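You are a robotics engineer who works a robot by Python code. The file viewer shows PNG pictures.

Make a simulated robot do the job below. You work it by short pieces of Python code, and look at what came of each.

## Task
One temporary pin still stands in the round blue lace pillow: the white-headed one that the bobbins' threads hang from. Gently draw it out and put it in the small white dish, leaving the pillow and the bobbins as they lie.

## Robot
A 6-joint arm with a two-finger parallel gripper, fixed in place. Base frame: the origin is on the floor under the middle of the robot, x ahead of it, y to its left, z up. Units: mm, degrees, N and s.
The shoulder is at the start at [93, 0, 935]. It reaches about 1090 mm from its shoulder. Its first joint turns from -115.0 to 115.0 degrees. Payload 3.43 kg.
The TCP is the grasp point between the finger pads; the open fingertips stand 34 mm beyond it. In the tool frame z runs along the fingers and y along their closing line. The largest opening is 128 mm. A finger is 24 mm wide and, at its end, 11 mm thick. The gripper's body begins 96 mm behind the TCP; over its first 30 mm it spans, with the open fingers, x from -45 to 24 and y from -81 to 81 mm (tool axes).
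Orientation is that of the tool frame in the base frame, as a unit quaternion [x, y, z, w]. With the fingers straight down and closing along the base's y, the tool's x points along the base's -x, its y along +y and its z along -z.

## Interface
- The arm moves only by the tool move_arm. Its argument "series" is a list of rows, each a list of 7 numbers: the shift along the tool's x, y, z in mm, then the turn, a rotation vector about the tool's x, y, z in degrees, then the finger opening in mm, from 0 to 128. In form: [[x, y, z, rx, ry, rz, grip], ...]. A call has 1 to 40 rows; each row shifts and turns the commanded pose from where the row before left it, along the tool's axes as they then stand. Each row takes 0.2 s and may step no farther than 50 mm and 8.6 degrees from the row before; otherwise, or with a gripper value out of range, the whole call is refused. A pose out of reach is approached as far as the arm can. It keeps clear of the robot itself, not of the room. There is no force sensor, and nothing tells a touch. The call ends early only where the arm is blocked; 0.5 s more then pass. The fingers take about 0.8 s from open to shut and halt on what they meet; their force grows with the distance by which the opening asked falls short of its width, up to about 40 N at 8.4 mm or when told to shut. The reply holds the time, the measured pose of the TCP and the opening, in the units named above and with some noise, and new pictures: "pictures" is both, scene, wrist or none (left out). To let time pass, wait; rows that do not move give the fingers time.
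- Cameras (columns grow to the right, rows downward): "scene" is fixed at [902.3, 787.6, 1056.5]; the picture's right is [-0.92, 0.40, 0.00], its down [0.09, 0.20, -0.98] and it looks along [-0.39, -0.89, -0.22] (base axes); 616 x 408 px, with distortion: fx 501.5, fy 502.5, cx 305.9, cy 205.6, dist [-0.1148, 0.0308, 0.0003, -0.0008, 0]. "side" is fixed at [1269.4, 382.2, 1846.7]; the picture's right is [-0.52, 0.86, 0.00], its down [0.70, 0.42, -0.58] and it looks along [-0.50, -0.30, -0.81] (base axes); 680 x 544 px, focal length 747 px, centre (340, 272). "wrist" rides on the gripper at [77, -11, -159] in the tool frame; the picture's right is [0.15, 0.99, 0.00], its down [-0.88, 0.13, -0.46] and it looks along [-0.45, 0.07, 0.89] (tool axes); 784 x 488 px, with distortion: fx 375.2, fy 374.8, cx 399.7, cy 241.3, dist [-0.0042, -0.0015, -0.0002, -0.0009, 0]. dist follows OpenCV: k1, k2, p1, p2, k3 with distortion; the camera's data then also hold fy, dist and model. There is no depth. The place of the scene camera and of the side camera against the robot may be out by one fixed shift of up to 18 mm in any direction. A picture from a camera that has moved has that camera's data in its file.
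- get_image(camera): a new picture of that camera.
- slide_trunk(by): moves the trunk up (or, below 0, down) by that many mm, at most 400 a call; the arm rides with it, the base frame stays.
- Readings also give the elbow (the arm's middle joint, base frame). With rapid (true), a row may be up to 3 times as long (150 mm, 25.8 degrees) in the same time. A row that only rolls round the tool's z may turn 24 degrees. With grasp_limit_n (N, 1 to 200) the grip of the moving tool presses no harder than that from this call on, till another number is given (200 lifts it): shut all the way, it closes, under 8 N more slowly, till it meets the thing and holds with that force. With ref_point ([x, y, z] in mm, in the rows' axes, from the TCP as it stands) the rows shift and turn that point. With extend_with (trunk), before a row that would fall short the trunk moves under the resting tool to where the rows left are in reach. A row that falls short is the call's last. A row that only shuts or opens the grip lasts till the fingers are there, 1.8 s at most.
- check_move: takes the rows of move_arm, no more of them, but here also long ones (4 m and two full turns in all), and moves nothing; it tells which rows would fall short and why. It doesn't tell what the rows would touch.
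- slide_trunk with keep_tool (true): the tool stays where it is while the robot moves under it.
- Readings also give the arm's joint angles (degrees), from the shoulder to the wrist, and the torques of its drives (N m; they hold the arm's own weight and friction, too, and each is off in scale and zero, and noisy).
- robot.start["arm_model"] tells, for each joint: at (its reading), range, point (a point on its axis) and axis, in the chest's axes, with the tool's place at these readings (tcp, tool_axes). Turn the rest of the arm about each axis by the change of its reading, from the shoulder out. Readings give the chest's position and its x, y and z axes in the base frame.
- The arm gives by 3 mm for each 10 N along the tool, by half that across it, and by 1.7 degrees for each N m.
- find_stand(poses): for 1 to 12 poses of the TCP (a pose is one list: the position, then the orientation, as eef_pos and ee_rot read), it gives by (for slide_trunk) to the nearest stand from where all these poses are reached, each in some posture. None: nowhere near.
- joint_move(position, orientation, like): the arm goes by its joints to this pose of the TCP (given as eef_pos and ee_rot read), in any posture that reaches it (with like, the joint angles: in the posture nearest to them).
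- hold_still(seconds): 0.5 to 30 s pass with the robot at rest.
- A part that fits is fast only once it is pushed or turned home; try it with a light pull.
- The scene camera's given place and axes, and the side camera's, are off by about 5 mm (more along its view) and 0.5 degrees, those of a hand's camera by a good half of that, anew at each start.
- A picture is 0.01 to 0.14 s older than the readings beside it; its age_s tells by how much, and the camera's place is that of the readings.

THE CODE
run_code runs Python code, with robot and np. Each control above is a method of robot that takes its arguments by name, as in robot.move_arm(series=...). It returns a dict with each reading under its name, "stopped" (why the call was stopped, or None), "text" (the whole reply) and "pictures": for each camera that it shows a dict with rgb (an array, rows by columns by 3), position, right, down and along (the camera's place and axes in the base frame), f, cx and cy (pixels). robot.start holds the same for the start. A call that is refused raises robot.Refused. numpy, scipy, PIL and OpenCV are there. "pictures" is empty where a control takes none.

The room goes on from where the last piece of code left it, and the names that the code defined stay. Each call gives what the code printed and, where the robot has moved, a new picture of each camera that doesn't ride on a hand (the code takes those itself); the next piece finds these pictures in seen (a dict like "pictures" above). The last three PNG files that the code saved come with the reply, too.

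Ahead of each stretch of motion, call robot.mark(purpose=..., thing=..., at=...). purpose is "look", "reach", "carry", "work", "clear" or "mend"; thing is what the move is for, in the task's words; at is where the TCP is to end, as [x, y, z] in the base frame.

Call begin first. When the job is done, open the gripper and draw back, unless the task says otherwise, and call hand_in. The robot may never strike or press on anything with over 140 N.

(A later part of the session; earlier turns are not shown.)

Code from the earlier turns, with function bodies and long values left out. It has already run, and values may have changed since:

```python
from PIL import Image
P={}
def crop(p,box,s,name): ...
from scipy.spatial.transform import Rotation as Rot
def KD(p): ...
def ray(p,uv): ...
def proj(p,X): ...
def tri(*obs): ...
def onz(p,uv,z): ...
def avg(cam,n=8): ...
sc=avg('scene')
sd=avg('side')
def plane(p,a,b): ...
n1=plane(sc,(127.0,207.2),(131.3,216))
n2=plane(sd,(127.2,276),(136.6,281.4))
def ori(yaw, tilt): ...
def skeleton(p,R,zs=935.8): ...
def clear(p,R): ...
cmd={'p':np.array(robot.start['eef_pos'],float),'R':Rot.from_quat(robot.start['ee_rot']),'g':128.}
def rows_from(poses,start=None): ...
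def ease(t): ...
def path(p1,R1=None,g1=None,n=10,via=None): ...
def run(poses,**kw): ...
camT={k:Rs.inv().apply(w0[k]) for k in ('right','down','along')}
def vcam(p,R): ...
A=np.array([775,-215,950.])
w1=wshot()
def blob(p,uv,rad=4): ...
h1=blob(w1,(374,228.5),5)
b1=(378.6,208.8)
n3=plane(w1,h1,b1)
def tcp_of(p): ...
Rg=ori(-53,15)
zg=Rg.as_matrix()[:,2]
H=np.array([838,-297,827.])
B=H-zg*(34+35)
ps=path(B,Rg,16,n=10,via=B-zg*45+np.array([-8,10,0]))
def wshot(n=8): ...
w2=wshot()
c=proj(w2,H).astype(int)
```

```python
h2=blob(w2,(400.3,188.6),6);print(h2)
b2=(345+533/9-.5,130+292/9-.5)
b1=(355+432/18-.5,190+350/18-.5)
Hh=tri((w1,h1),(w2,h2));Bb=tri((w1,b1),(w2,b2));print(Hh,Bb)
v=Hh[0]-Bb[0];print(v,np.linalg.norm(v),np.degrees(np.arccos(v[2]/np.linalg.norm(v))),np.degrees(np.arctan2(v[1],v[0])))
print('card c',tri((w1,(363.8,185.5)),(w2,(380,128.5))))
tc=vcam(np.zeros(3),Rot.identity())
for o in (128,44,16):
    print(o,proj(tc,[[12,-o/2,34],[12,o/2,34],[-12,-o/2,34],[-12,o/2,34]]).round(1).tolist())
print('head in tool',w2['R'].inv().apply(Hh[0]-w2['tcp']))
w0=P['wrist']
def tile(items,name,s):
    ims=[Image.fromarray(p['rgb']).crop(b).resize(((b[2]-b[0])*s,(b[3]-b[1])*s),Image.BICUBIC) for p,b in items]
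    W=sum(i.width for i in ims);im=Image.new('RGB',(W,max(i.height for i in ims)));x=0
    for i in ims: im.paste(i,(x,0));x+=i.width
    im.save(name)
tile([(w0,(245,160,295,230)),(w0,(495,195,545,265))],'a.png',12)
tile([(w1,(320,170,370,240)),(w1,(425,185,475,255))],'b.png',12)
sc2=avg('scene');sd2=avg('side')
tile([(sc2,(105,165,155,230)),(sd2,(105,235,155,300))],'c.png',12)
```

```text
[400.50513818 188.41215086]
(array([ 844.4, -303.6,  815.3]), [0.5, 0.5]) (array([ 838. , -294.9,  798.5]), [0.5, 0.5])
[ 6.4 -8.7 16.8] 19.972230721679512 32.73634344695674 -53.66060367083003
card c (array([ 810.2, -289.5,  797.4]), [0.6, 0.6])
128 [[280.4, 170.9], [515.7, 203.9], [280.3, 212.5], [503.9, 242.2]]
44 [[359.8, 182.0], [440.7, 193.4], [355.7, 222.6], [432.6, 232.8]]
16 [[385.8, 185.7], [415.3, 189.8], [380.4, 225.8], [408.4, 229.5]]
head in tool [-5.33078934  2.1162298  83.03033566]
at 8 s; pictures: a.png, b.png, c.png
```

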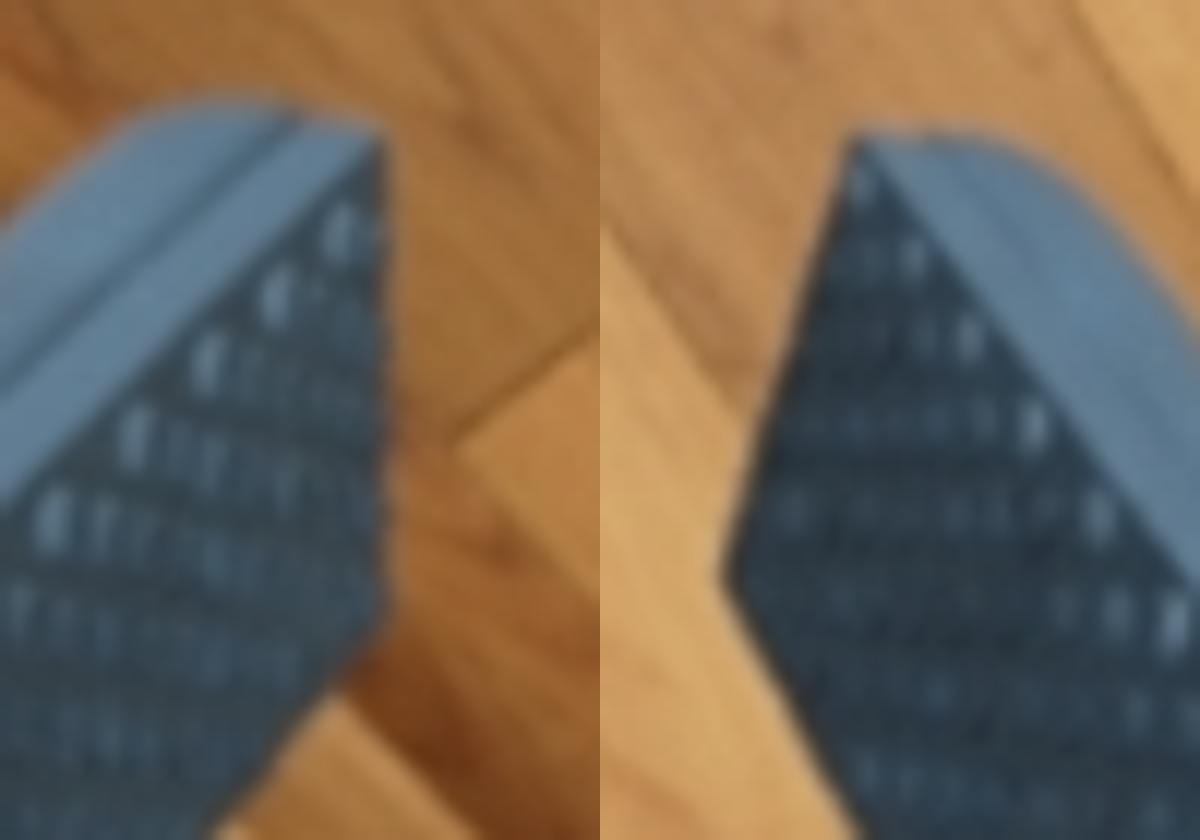

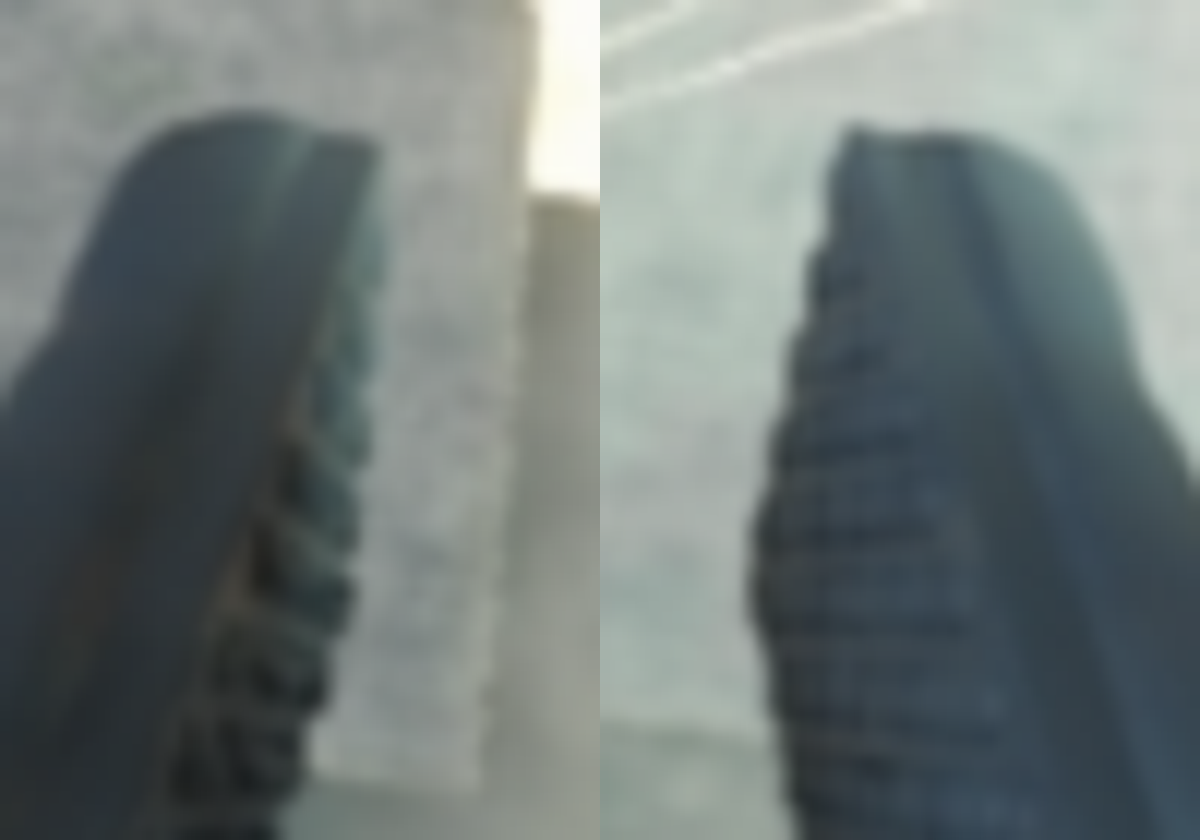

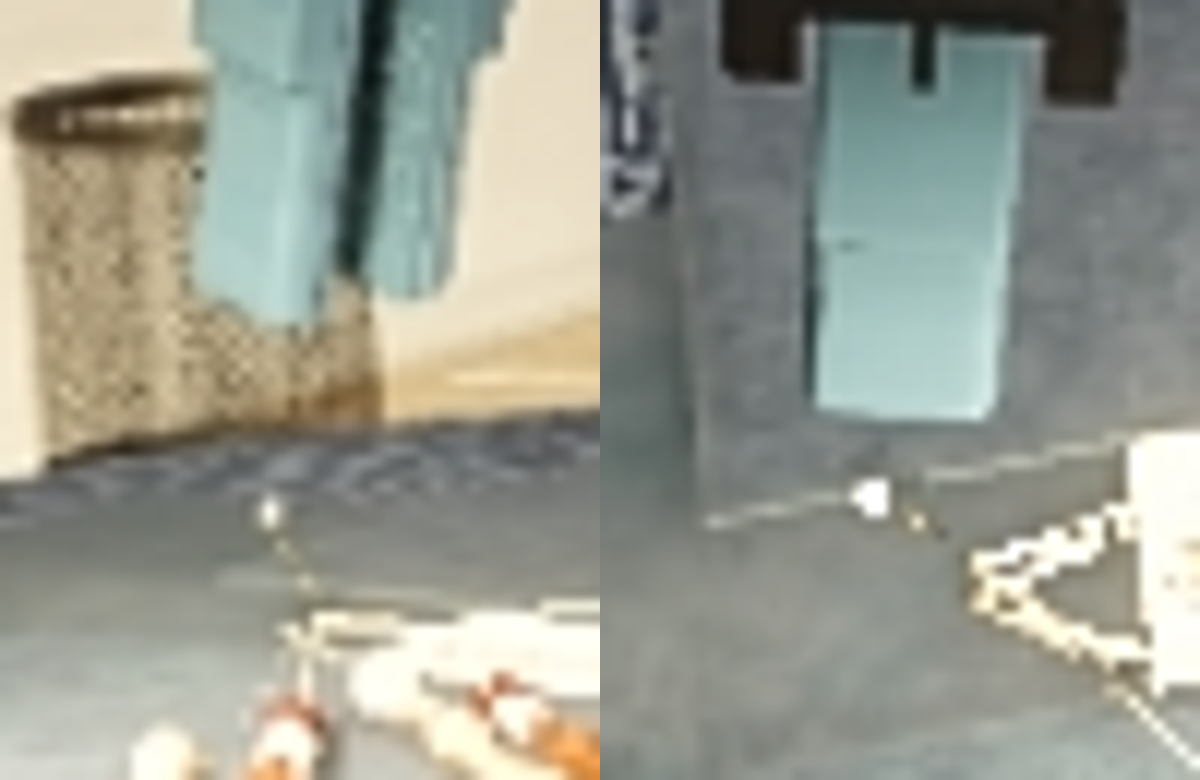

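```python
from PIL import ImageDraw
def overlay(p,box,s,tcp,R,op,off=(0,0),pts=()):
    im=Image.fromarray(p['rgb']).crop(box).resize(((box[2]-box[0])*s,(box[3]-box[1])*s),Image.BICUBIC);d=ImageDraw.Draw(im)
    f=lambda X:tuple((proj(p,X)+off-np.array(box[:2])+.5)*s)
    for sg,col in((1,'red'),(-1,'yellow')):
        cs=[(12,op/2),(12,op/2+11),(-12,op/2+11),(-12,op/2)]
        q=[f(tcp+R.apply([x,sg*y,34])) for x,y in cs];d.line(q+q[:1],fill=col)
        for (x,y),a in zip(cs,q): d.line([a,f(tcp+R.apply([x,sg*y,10]))],fill=col)
    for X in pts:
        a=f(X);d.ellipse([a[0]-5,a[1]-5,a[0]+5,a[1]+5],outline='blue')
    return im
def hcat(ims,name):
    im=Image.new('RGB',(sum(i.width for i in ims),max(i.height for i in ims)));x=0
    for i in ims: im.paste(i,(x,0));x+=i.width
    im.save(name)
hcat([overlay(sc2,(110,170,155,225),15,w2['tcp'],w2['R'],16,pts=[Hh[0],Bb[0]]),overlay(sd2,(110,240,155,295),15,w2['tcp'],w2['R'],16,pts=[Hh[0],Bb[0]])],'a.png')
print(proj(sc2,Hh[0]),proj(sd2,Hh[0]))
```

```text
[126.5558316  210.44233532] [120.7718542  283.29437279]
at 8 s; pictures: a.png
```

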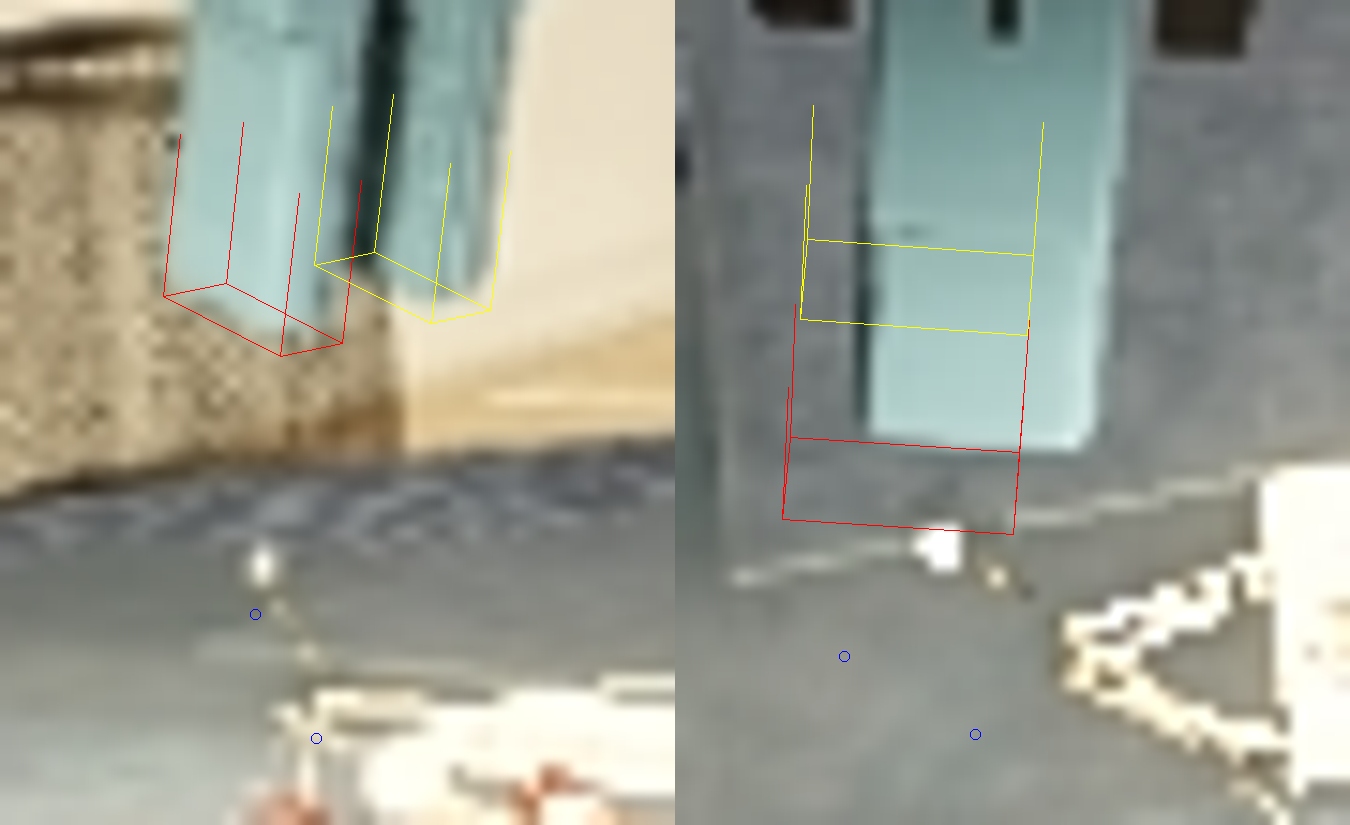

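```python
offW=np.array([-1.8,0.3]);offS=np.array([0,-0.9]);offD=np.array([5.3,-5.2])
hs=np.array([127.0,207.2]);hd=np.array([127.2,276.])
T=lambda w,X:w['R'].inv().apply(X-w['tcp']).round(2)
for obs in [((w2,h2-offW),(sc2,hs-offS)),((w2,h2-offW),(sd2,hd-offD)),((sc2,hs-offS),(sd2,hd-offD)),((w2,h2-offW),(sc2,hs-offS),(sd2,hd-offD)),((w2,h2-offW),(w1,h1-offW))]:
    X,e=tri(*obs);print(X,e,T(w2,X))
for obs in [((w2,b2-offW),(sc2,np.array([131.3,216])-offS)),((w2,b2-offW),(sd2,np.array([136.6,281.4])-offD))]:
    X,e=tri(*obs);print('base',X,e,T(w2,X))
n3=plane(w2,h2,b2)
for n in (n1,n2):
    u=np.cross(n,n3);u/=np.linalg.norm(u)*np.sign(u[2]);print('pin axis',u,np.degrees(np.arccos(u[2])),np.degrees(np.arctan2(u[1],u[0])),w2['R'].inv().apply(u))
```

```text
[ 843.  -299.4  821. ] [0.3, 0.3] [-2.74  3.53 76.44]
[ 842.8 -299.8  821.5] [0.7, 0.7] [-3.06  3.13 76.01]
[ 842.9 -300.9  821. ] [0.4, 0.4] [-3.84  2.54 76.74]
[ 843.  -300.   821.2] [0.7, 0.4, 0.8] [-3.25  3.17 76.37]
[ 845.8 -303.1  813.8] [0.3, 0.3] [-5.37  3.53 84.59]
base [ 836.7 -291.4  803.3] [0.3, 0.3] [11.65  3.3  90.93]
base [ 836.3 -290.6  805.2] [0.1, 0.1] [12.01  3.46 88.87]
pin axis [ 0.32338313 -0.4380313   0.83878002] 32.98848350664066 -53.56285028053312 [-0.74178812 -0.00496645 -0.67061593]
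pin axis [ 0.33381591 -0.45023698  0.82816279] 34.0895284309618 -53.44592397422543 [-0.754546   -0.00397864 -0.6562351 ]
at 8 s; pictures: none, as the robot has not moved
```

```python
u=np.array([0.326,-0.441,0.836]);u/=np.linalg.norm(u)
d=np.array([-3.0,3.4,76.3])-np.array([-1,0,28.])
C=cmd['p']+Rg.apply(d);print(C)
ps=path(C,Rg,n=9,via=cmd['p']+Rg.apply([d[0],d[1],18]))
ps=[(q,R,11.) for q,R,g in ps]
robot.mark(purpose="reach",thing="white-headed pin",at=C.round(1).tolist())
r=run(ps+[ps[-1]],pictures='wrist')
print(tcp_of(r['pictures']['wrist'])[0])
w3=wshot();sc3=avg('scene');sd3=avg('side')
crop(w3,(360,155,440,245),11,'a.png')
hcat([overlay(sc3,(105,180,150,235),15,w3['tcp'],w3['R'],11,off=offS),overlay(sd3,(105,250,150,305),15,w3['tcp'],w3['R'],11,off=offD)],'b.png')
print(proj(tc,[-1,0,28])+offW)
```

```text
[ 838.65372146 -292.21794119  847.51230269]
t 10.0 stopped None pos [838.6, -291.1, 848.4] cmd [ 838.7 -292.2  847.5] rot err [0.03 0.1  0.07] open 10.9 elbow [411.2, -105.0, 1185.8] tq [-1.53, -34.51, -0.84, -12.42, -0.22, -0.22, 0.09]
[ 836.88689681 -291.76413403  848.53723546]
tcp [ 836.89 -291.76  848.54] [0. 0. 0.] rot err [ 0.09  0.16 -0.12]
[395.29216671 214.41789463]
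at 10 s; pictures: scene, side, a.png, b.png
```

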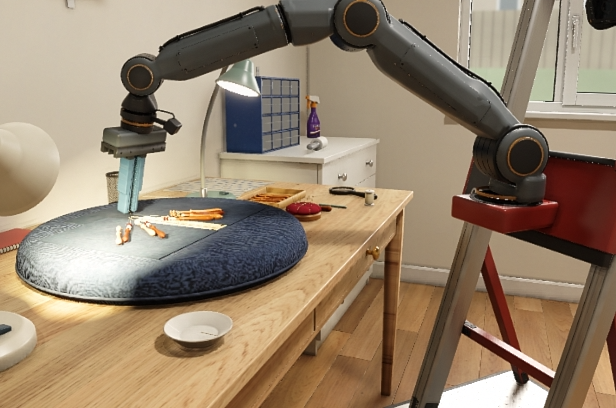

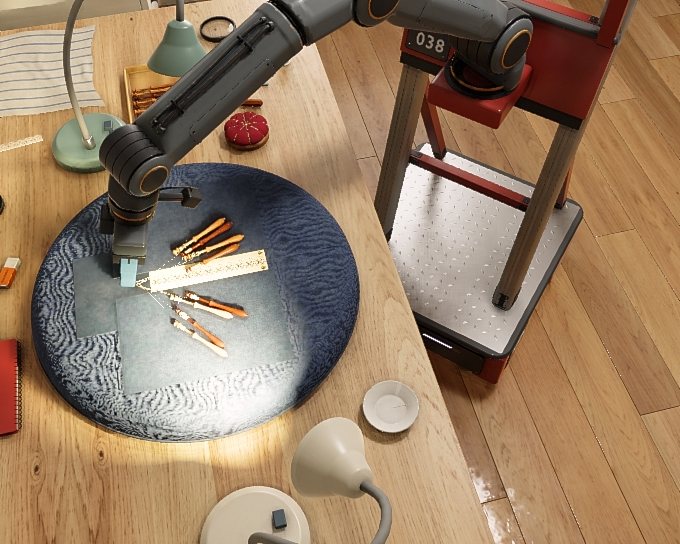

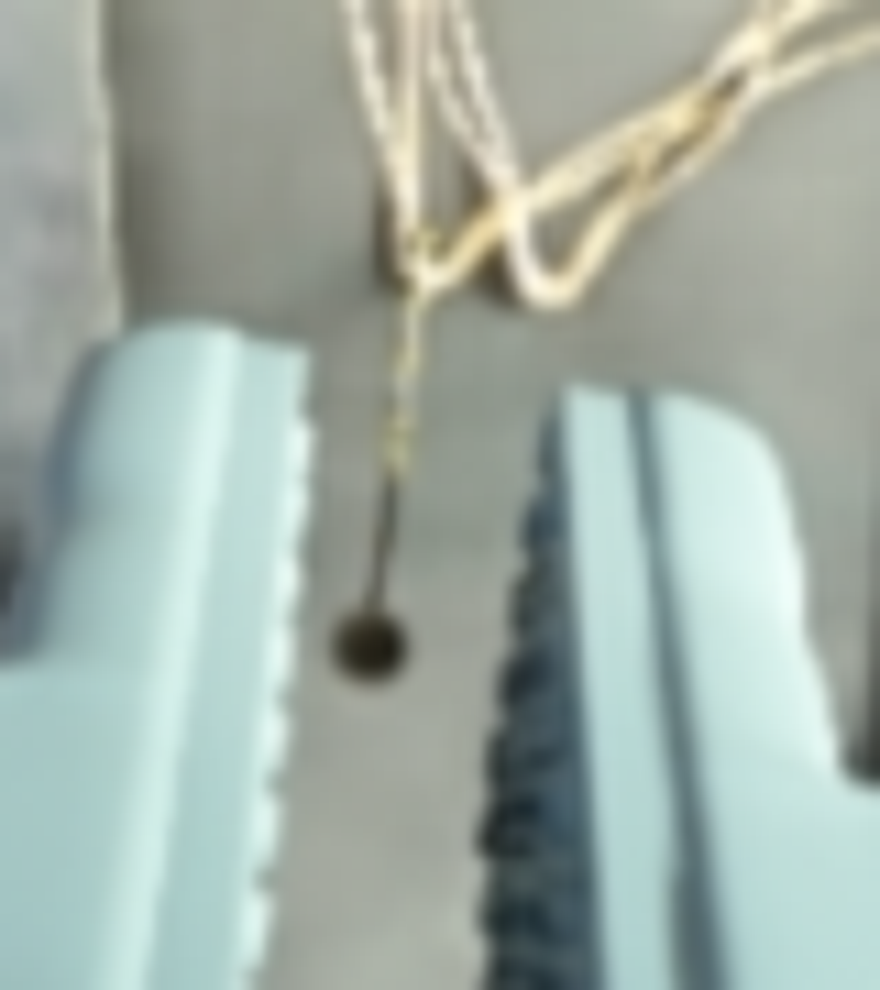

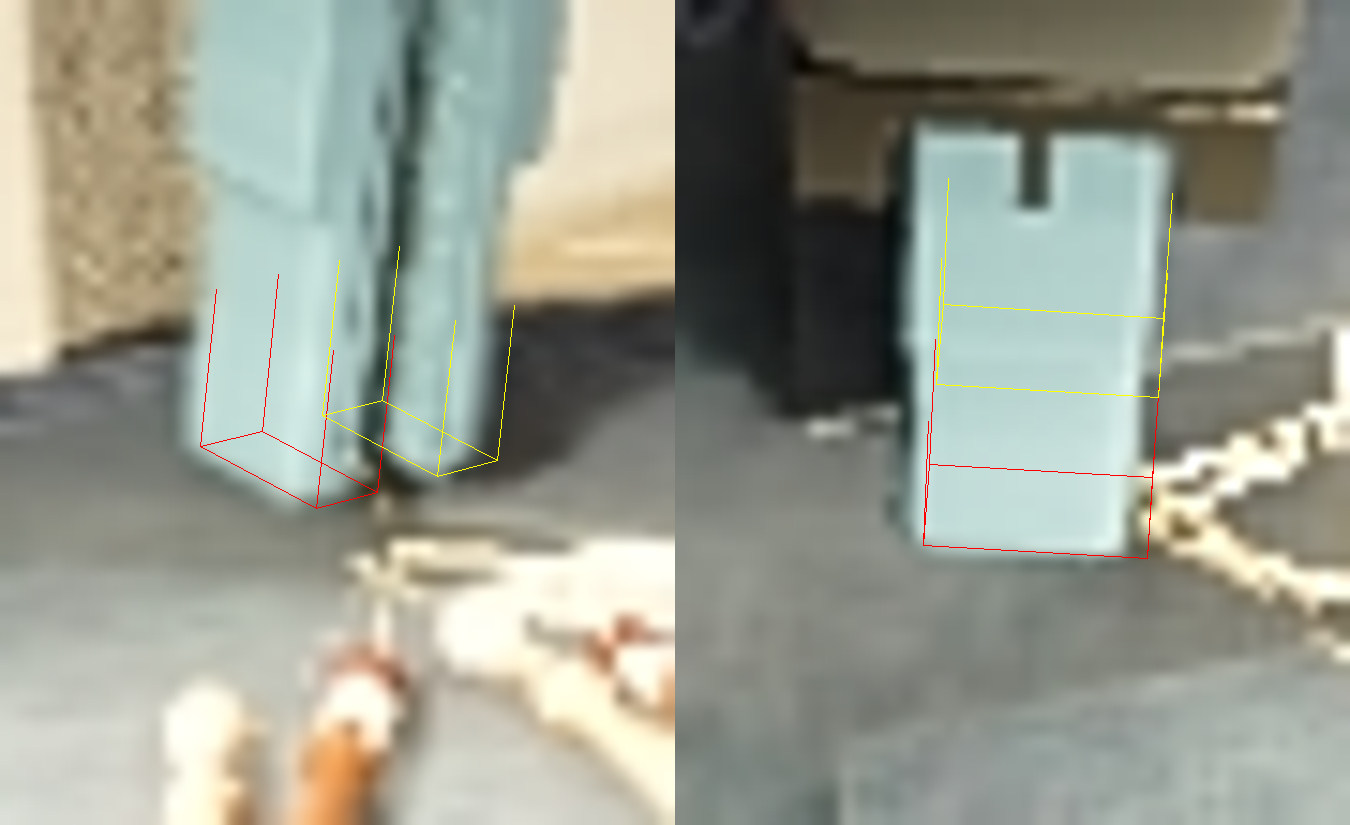

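```python
def dblob(p,uv,rad=5):
    q={'fl':255-p['fl']};return blob(q,uv,rad)
h3=dblob(w3,(393.1,213.4),4);b3=np.array([360+420/11-.5,155+280/11-.5]);print(h3,b3)
ca=vcam(np.zeros(3),Rot.identity());cb=vcam(d,Rot.identity())
offW=np.array([-1.55,0.3])
X,e=tri((ca,h2-offW),(cb,h3-offW));print('head',X-d,e)
X,e=tri((ca,b2-offW),(cb,b3-offW));print('base',X-d,e)
for z in (26,28,30): print(z,onz(tc,h3-offW,z),onz(tc,b3-offW,z+13.7))
print('overlay-based head in tool',T(w3,np.array([843,-300,821.2])))
```

```text
[393.35312392 213.3876917 ] [397.68181818 179.95454545]
head [ 0.6 -0.9 24.9] [0.5, 0.5]
base [13.2 -0.5 43.7] [0.5, 0.5]
26 [ 0.2 -1.4 26. ] [14.5 -1.1 39.7]
28 [-0.6 -1.3 28. ] [13.9 -1.  41.7]
30 [-1.4 -1.2 30. ] [13.3 -0.9 43.7]
overlay-based head in tool [-2.91 -0.03 29.05]
at 10 s; pictures: none, as the robot has not moved
```

```python
C2=cmd['p']+Rg.apply([0,-1.2,0])
robot.mark(purpose="reach",thing="white-headed pin",at=C2.round(1).tolist())
r=run([(C2,Rg,11.),(C2,Rg,11.)])
w4=wshot()
h4=dblob(w4,(395.3,213.6),4);print(h4,onz(tc,h4-offW,27))
crop(w4,(360,155,440,245),11,'a.png')
```

```text
t 10.5 stopped None pos [838.0, -290.5, 846.9] cmd [ 837.7 -292.9  847.5] rot err [0.08 0.2  0.07] open 10.9 elbow [410.1, -107.2, 1192.5] tq [-1.17, -34.34, -0.75, -12.45, -0.13, -0.05, -0.02]
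tcp [ 836.81 -293.19  847.97] [0. 0. 0.] rot err [ 0.02 -0.   -0.07]
[395.80108089 214.53585258] [-0.6  0.1 27. ]
at 11 s; pictures: scene, side, a.png
```

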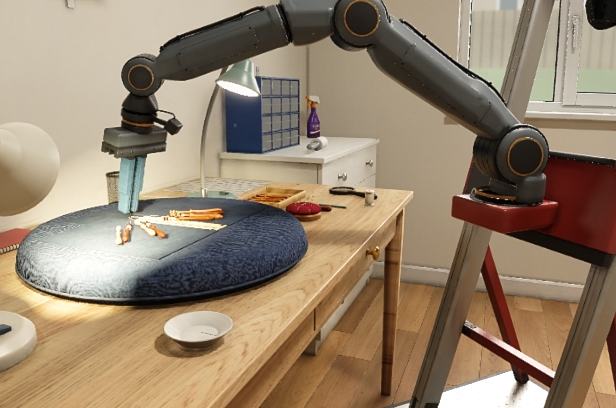

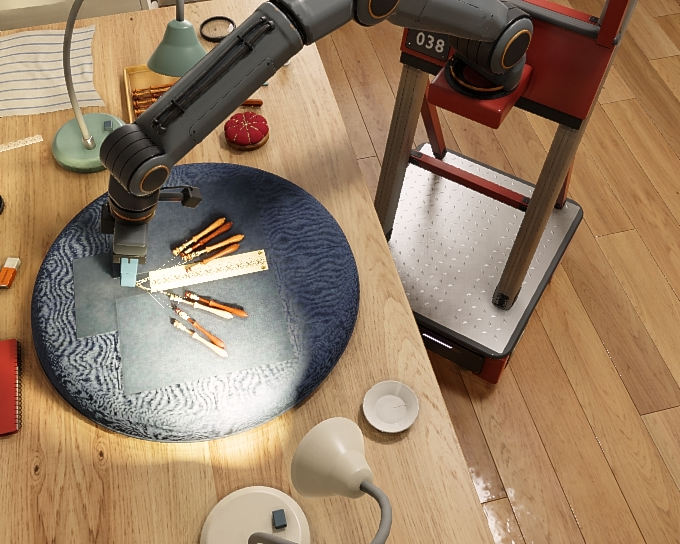

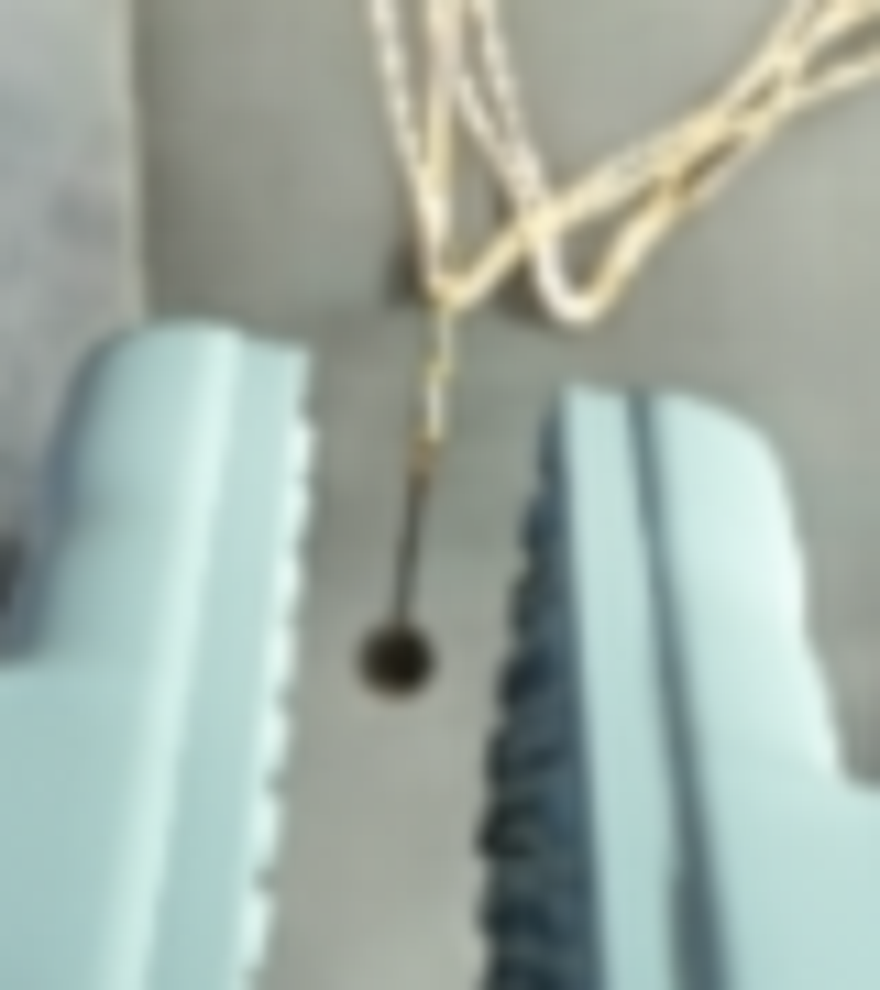

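```python
robot.mark(purpose="work",thing="white-headed pin",at=C2.round(1).tolist())
r=run([(C2,Rg,0.),(C2,Rg,0.)],grasp_limit_n=14)
print(r['text'])
w5=wshot()
crop(w5,(360,155,440,245),11,'a.png')
```

```text
t 11.9 stopped None pos [838.3, -290.6, 846.6] cmd [ 837.7 -292.9  847.5] rot err [0.08 0.2  0.07] open 2.9 elbow [410.1, -107.2, 1192.5] tq [-1.45, -34.04, -0.61, -12.12, -0.13, -0.12, -0.01]
time_s: 11.9
eef_pos: [838.3, -290.6, 846.6]
ee_rot: [0.443, 0.887, -0.058, 0.115]
opening: 2.9
joint angles: [18.7, 47.1, 0.0, 62.2, -9.8, 58.6, 38.5]
joint torques: [-1.45, -34.04, -0.61, -12.12, -0.13, -0.12, -0.01]
elbow: [410.1, -107.2, 1192.5]
joints allow a turn about the tool's z of: [130.0, -210.0]
trunk travel left (down, up): [-450.0, 340.0]
chest position: [91.6, -0.5, 935.8]
chest axes: [[1.0, 0.0, -0.0001], [0.0, 1.0, 0.0], [0.0001, 0.0, 1.0]]
tcp [ 836.99 -293.27  847.75] [0. 0. 0.] rot err [ 0.03  0.01 -0.07]
at 12 s; pictures: scene, side, a.png
```

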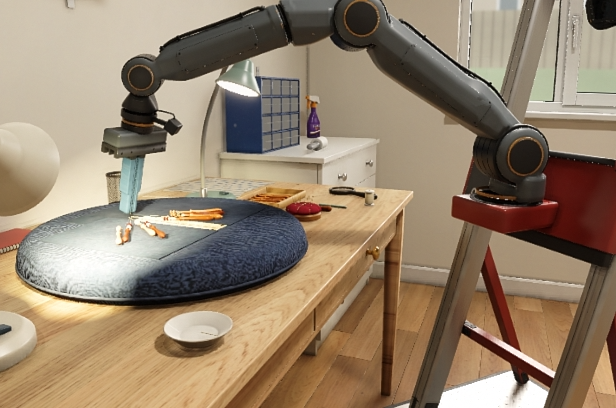

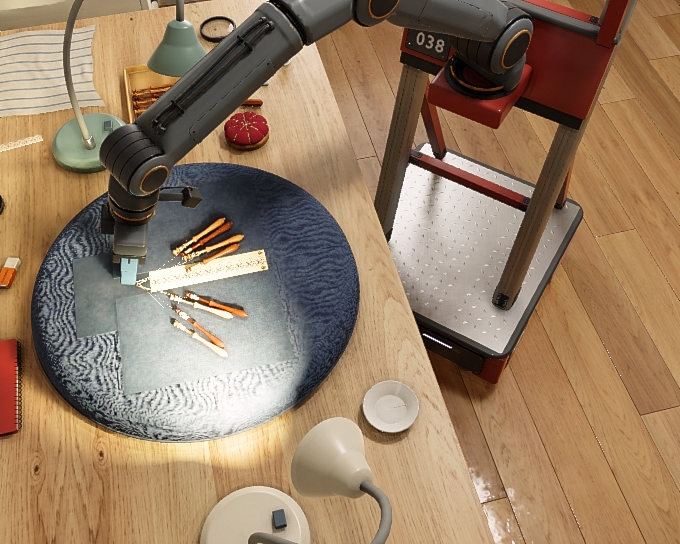

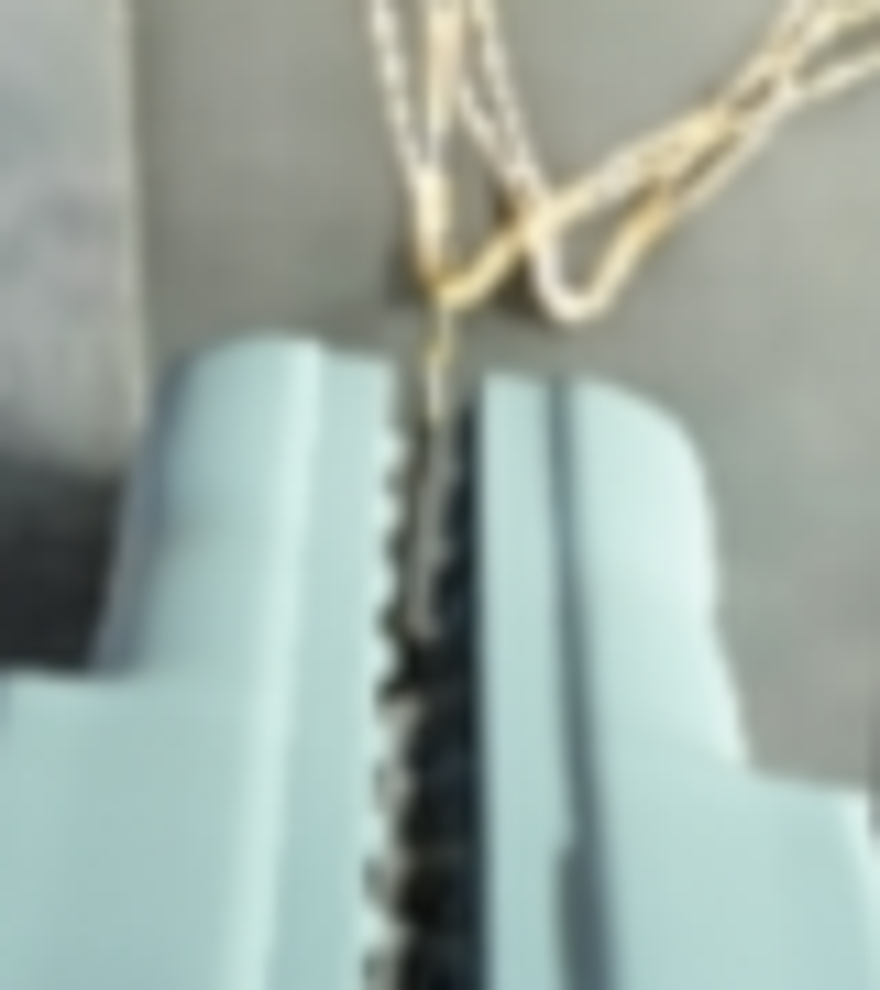

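```python
robot.mark(purpose="work",thing="white-headed pin",at=(C2+u*36).round(1).tolist())
r=run(path(C2+u*10,n=9))
w6=wshot()
hcat([Image.fromarray(w['rgb']).crop((370,130,440,230)).resize((700,1000),Image.BICUBIC) for w in (w5,w6)],'a.png')
```

```text
t 13.9 stopped None pos [840.9, -296.1, 856.6] cmd [ 841.  -297.4  855.9] rot err [0.08 0.2  0.07] open 2.9 elbow [414.0, -112.2, 1190.4] tq [-1.27, -35.14, -0.32, -12.49, -0.11, 0.07, -0.04]
tcp [ 837.73 -296.16  855.39] [0. 0. 0.] rot err [ 0.06  0.09 -0.09]
at 14 s; pictures: scene, side, a.png
```

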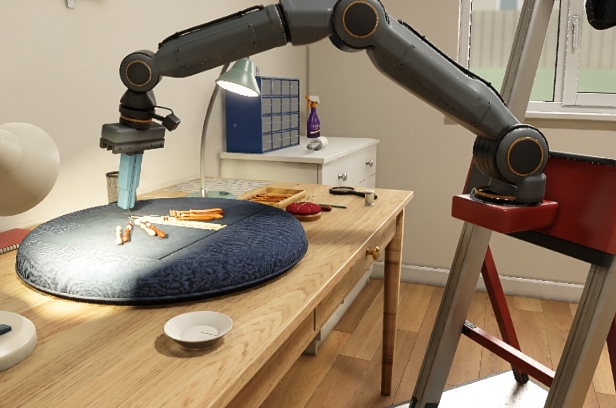

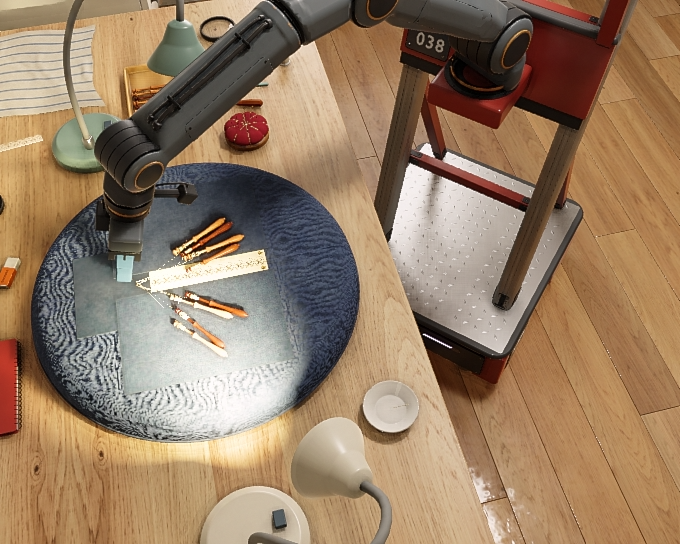

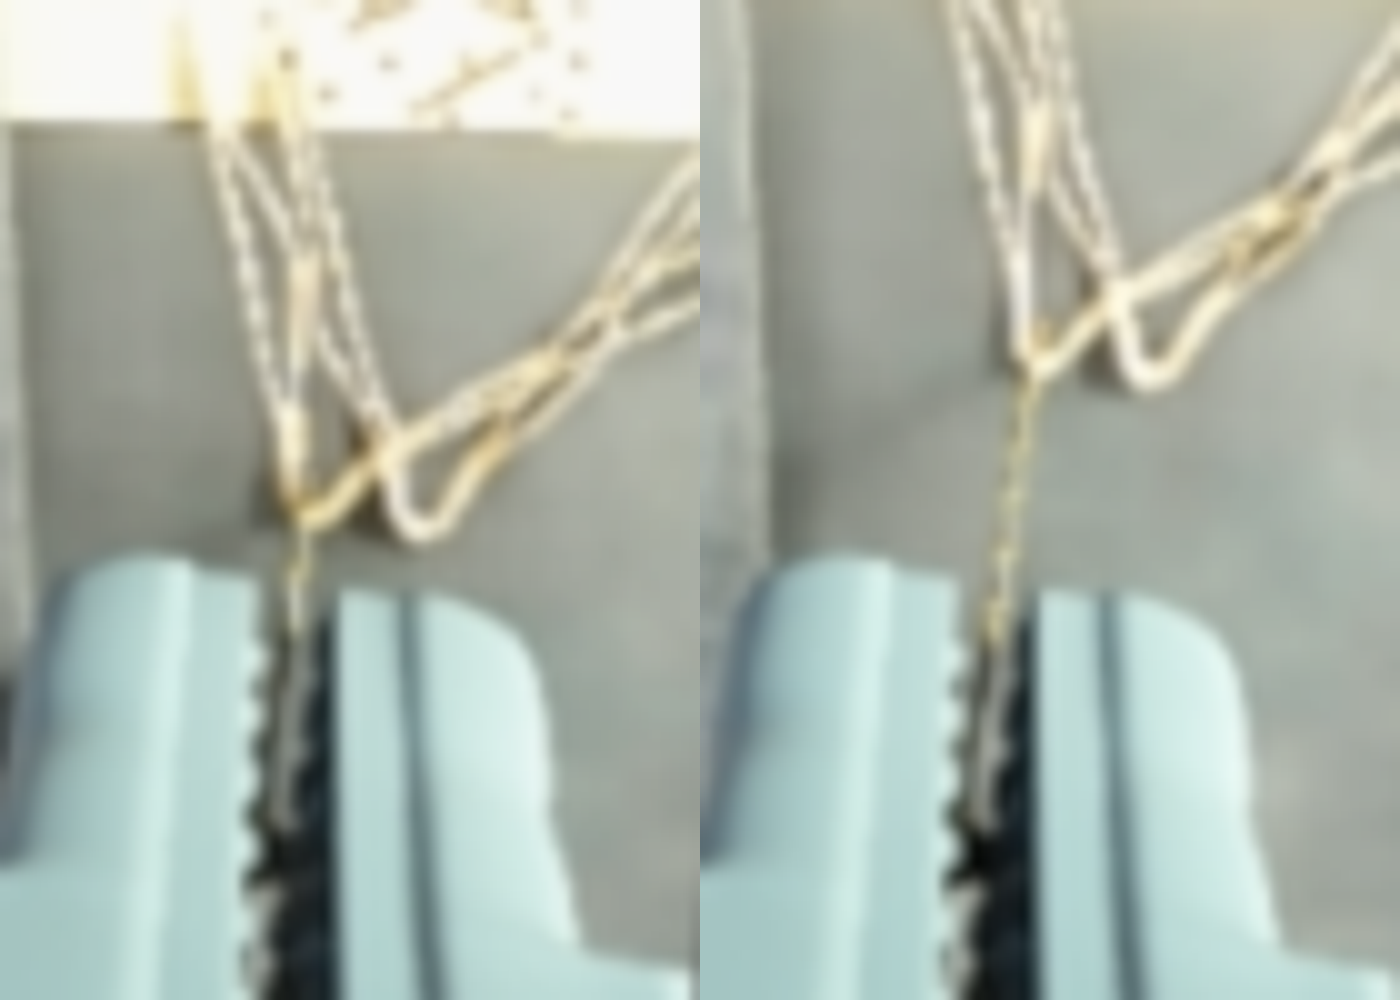

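```python
r=run(path(C2+u*36,n=14))
w7=wshot();sc7=avg('scene');sd7=avg('side')
crop(w7,(365,105,455,230),8,'a.png')
hcat([overlay(sc7,(100,175,145,230),15,w7['tcp'],w7['R'],3,off=offS),overlay(sd7,(95,245,150,300),15,w7['tcp'],w7['R'],3,off=offD)],'b.png')
```

```text
t 16.8 stopped None pos [850.2, -307.1, 877.3] cmd [ 849.4 -308.8  877.6] rot err [0.03 0.1  0.07] open 2.9 elbow [415.5, -115.1, 1178.8] tq [-1.05, -34.99, -0.59, -12.0, -0.21, -0.12, -0.03]
tcp [ 847.97 -308.77  878.5 ] [0. 0. 0.] rot err [-0.02  0.09 -0.05]
at 17 s; pictures: scene, side, a.png, b.png
```

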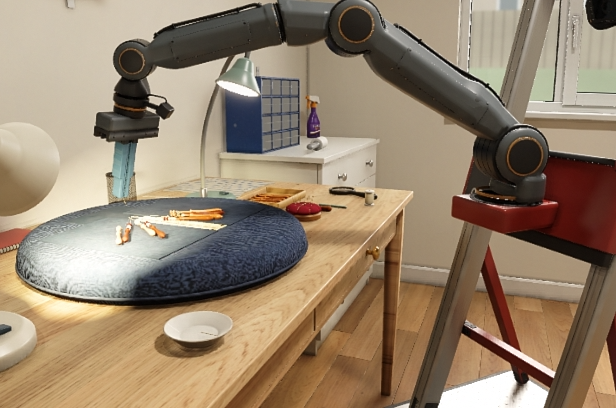

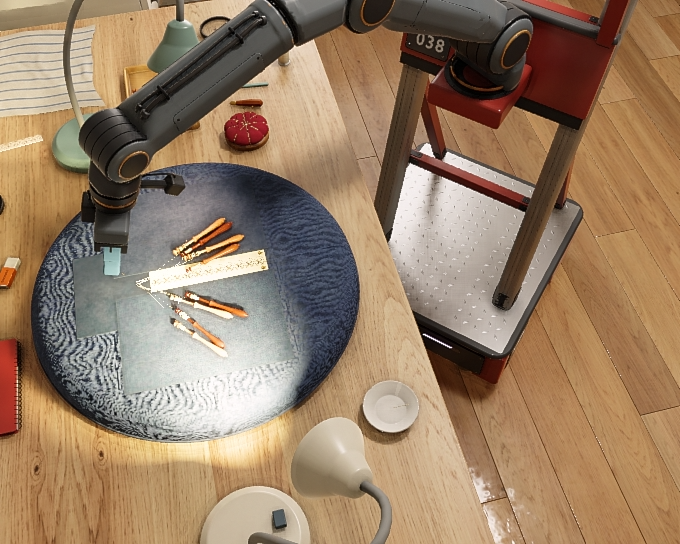

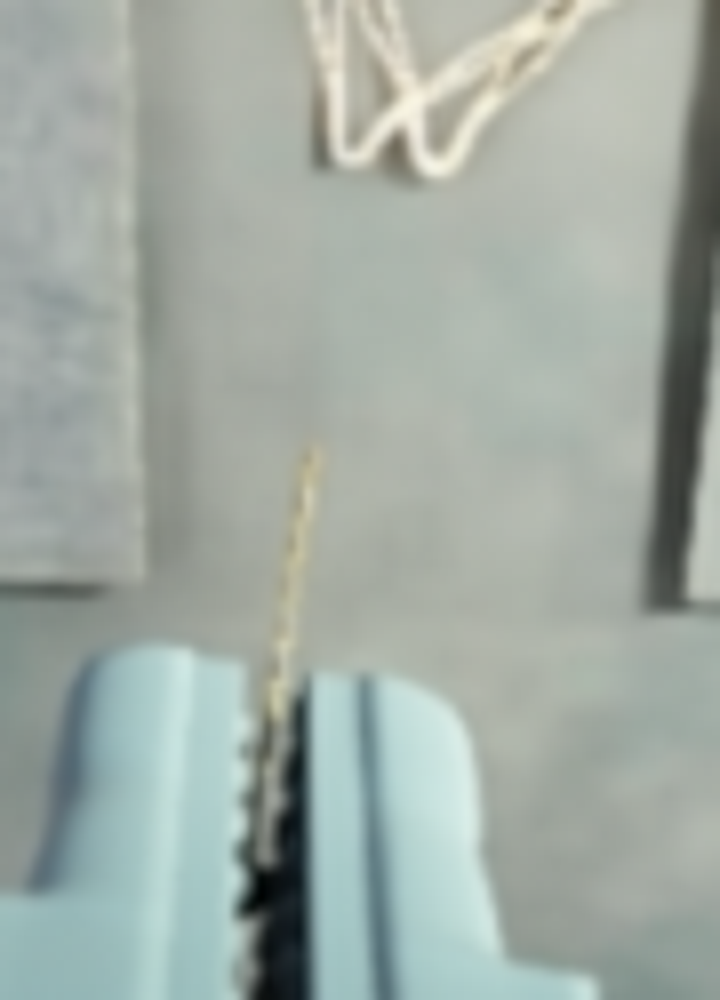

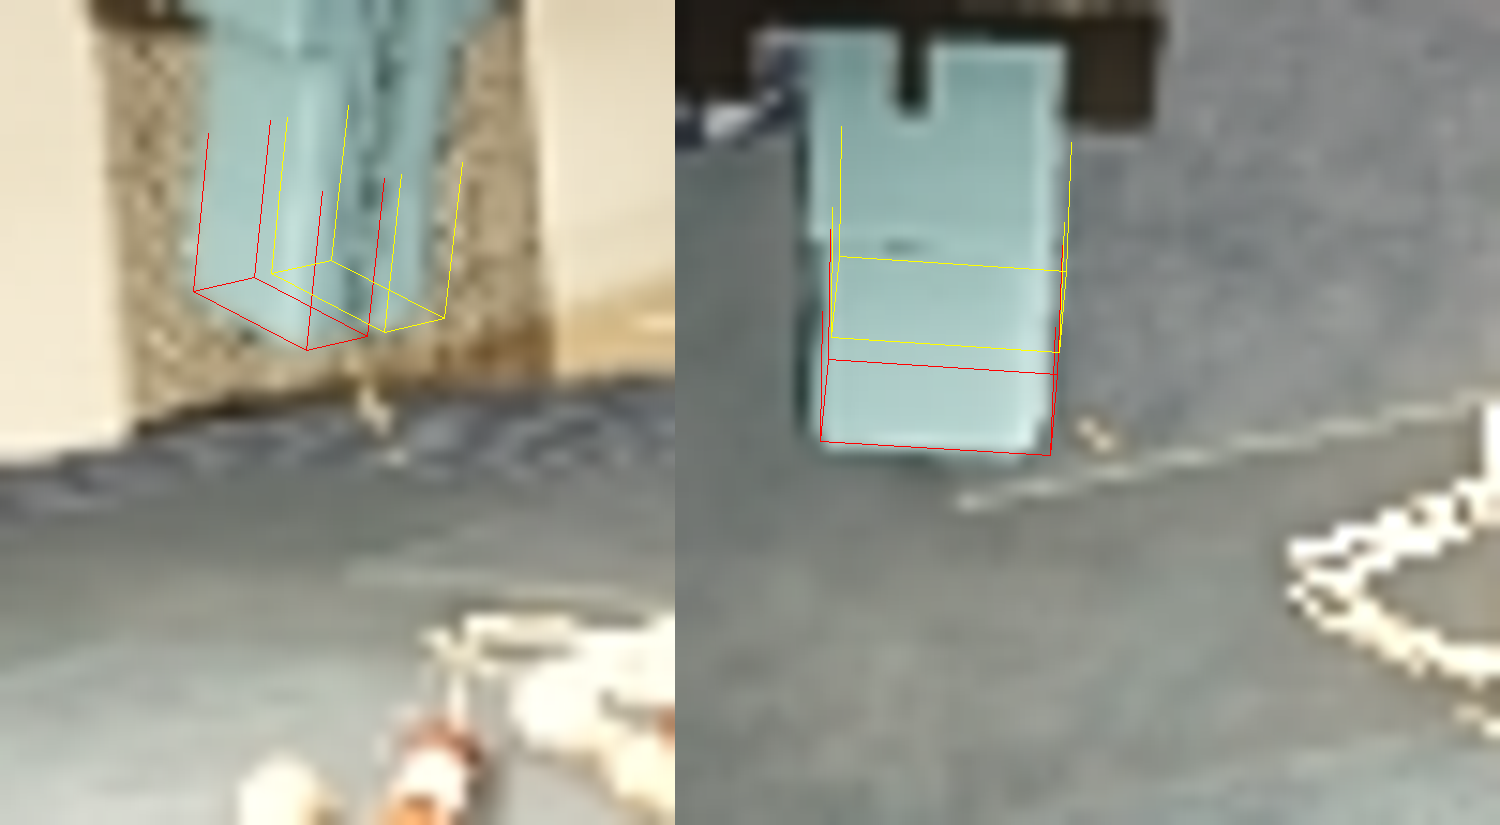

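```python
hT=np.array([-0.6,0.1,27.]);dT=-Rg.inv().apply(u)
tip_px=np.array([403.75,160.1])
Ls=np.linspace(20,45,251);L=Ls[np.argmin([np.linalg.norm(proj(tc,hT+dT*l)+offW-tip_px) for l in Ls])];print('len',L,dT)
pT=hT+dT*L
hcat([Image.fromarray(sc7['rgb']).crop((155,300,240,360)).resize((850,600),Image.BICUBIC),Image.fromarray(sd7['rgb']).crop((355,372,425,442)).resize((700,700),Image.BICUBIC)],'a.png')
hcat([Image.fromarray(sc7['rgb']).crop((0,110,80,230)).resize((560,840),Image.BICUBIC),Image.fromarray(sd7['rgb']).crop((280,405,400,525)).resize((840,840),Image.BICUBIC)],'b.png')
```

```text
len 32.4 [0.74620622 0.00504612 0.66569573]
at 17 s; pictures: a.png, b.png
```

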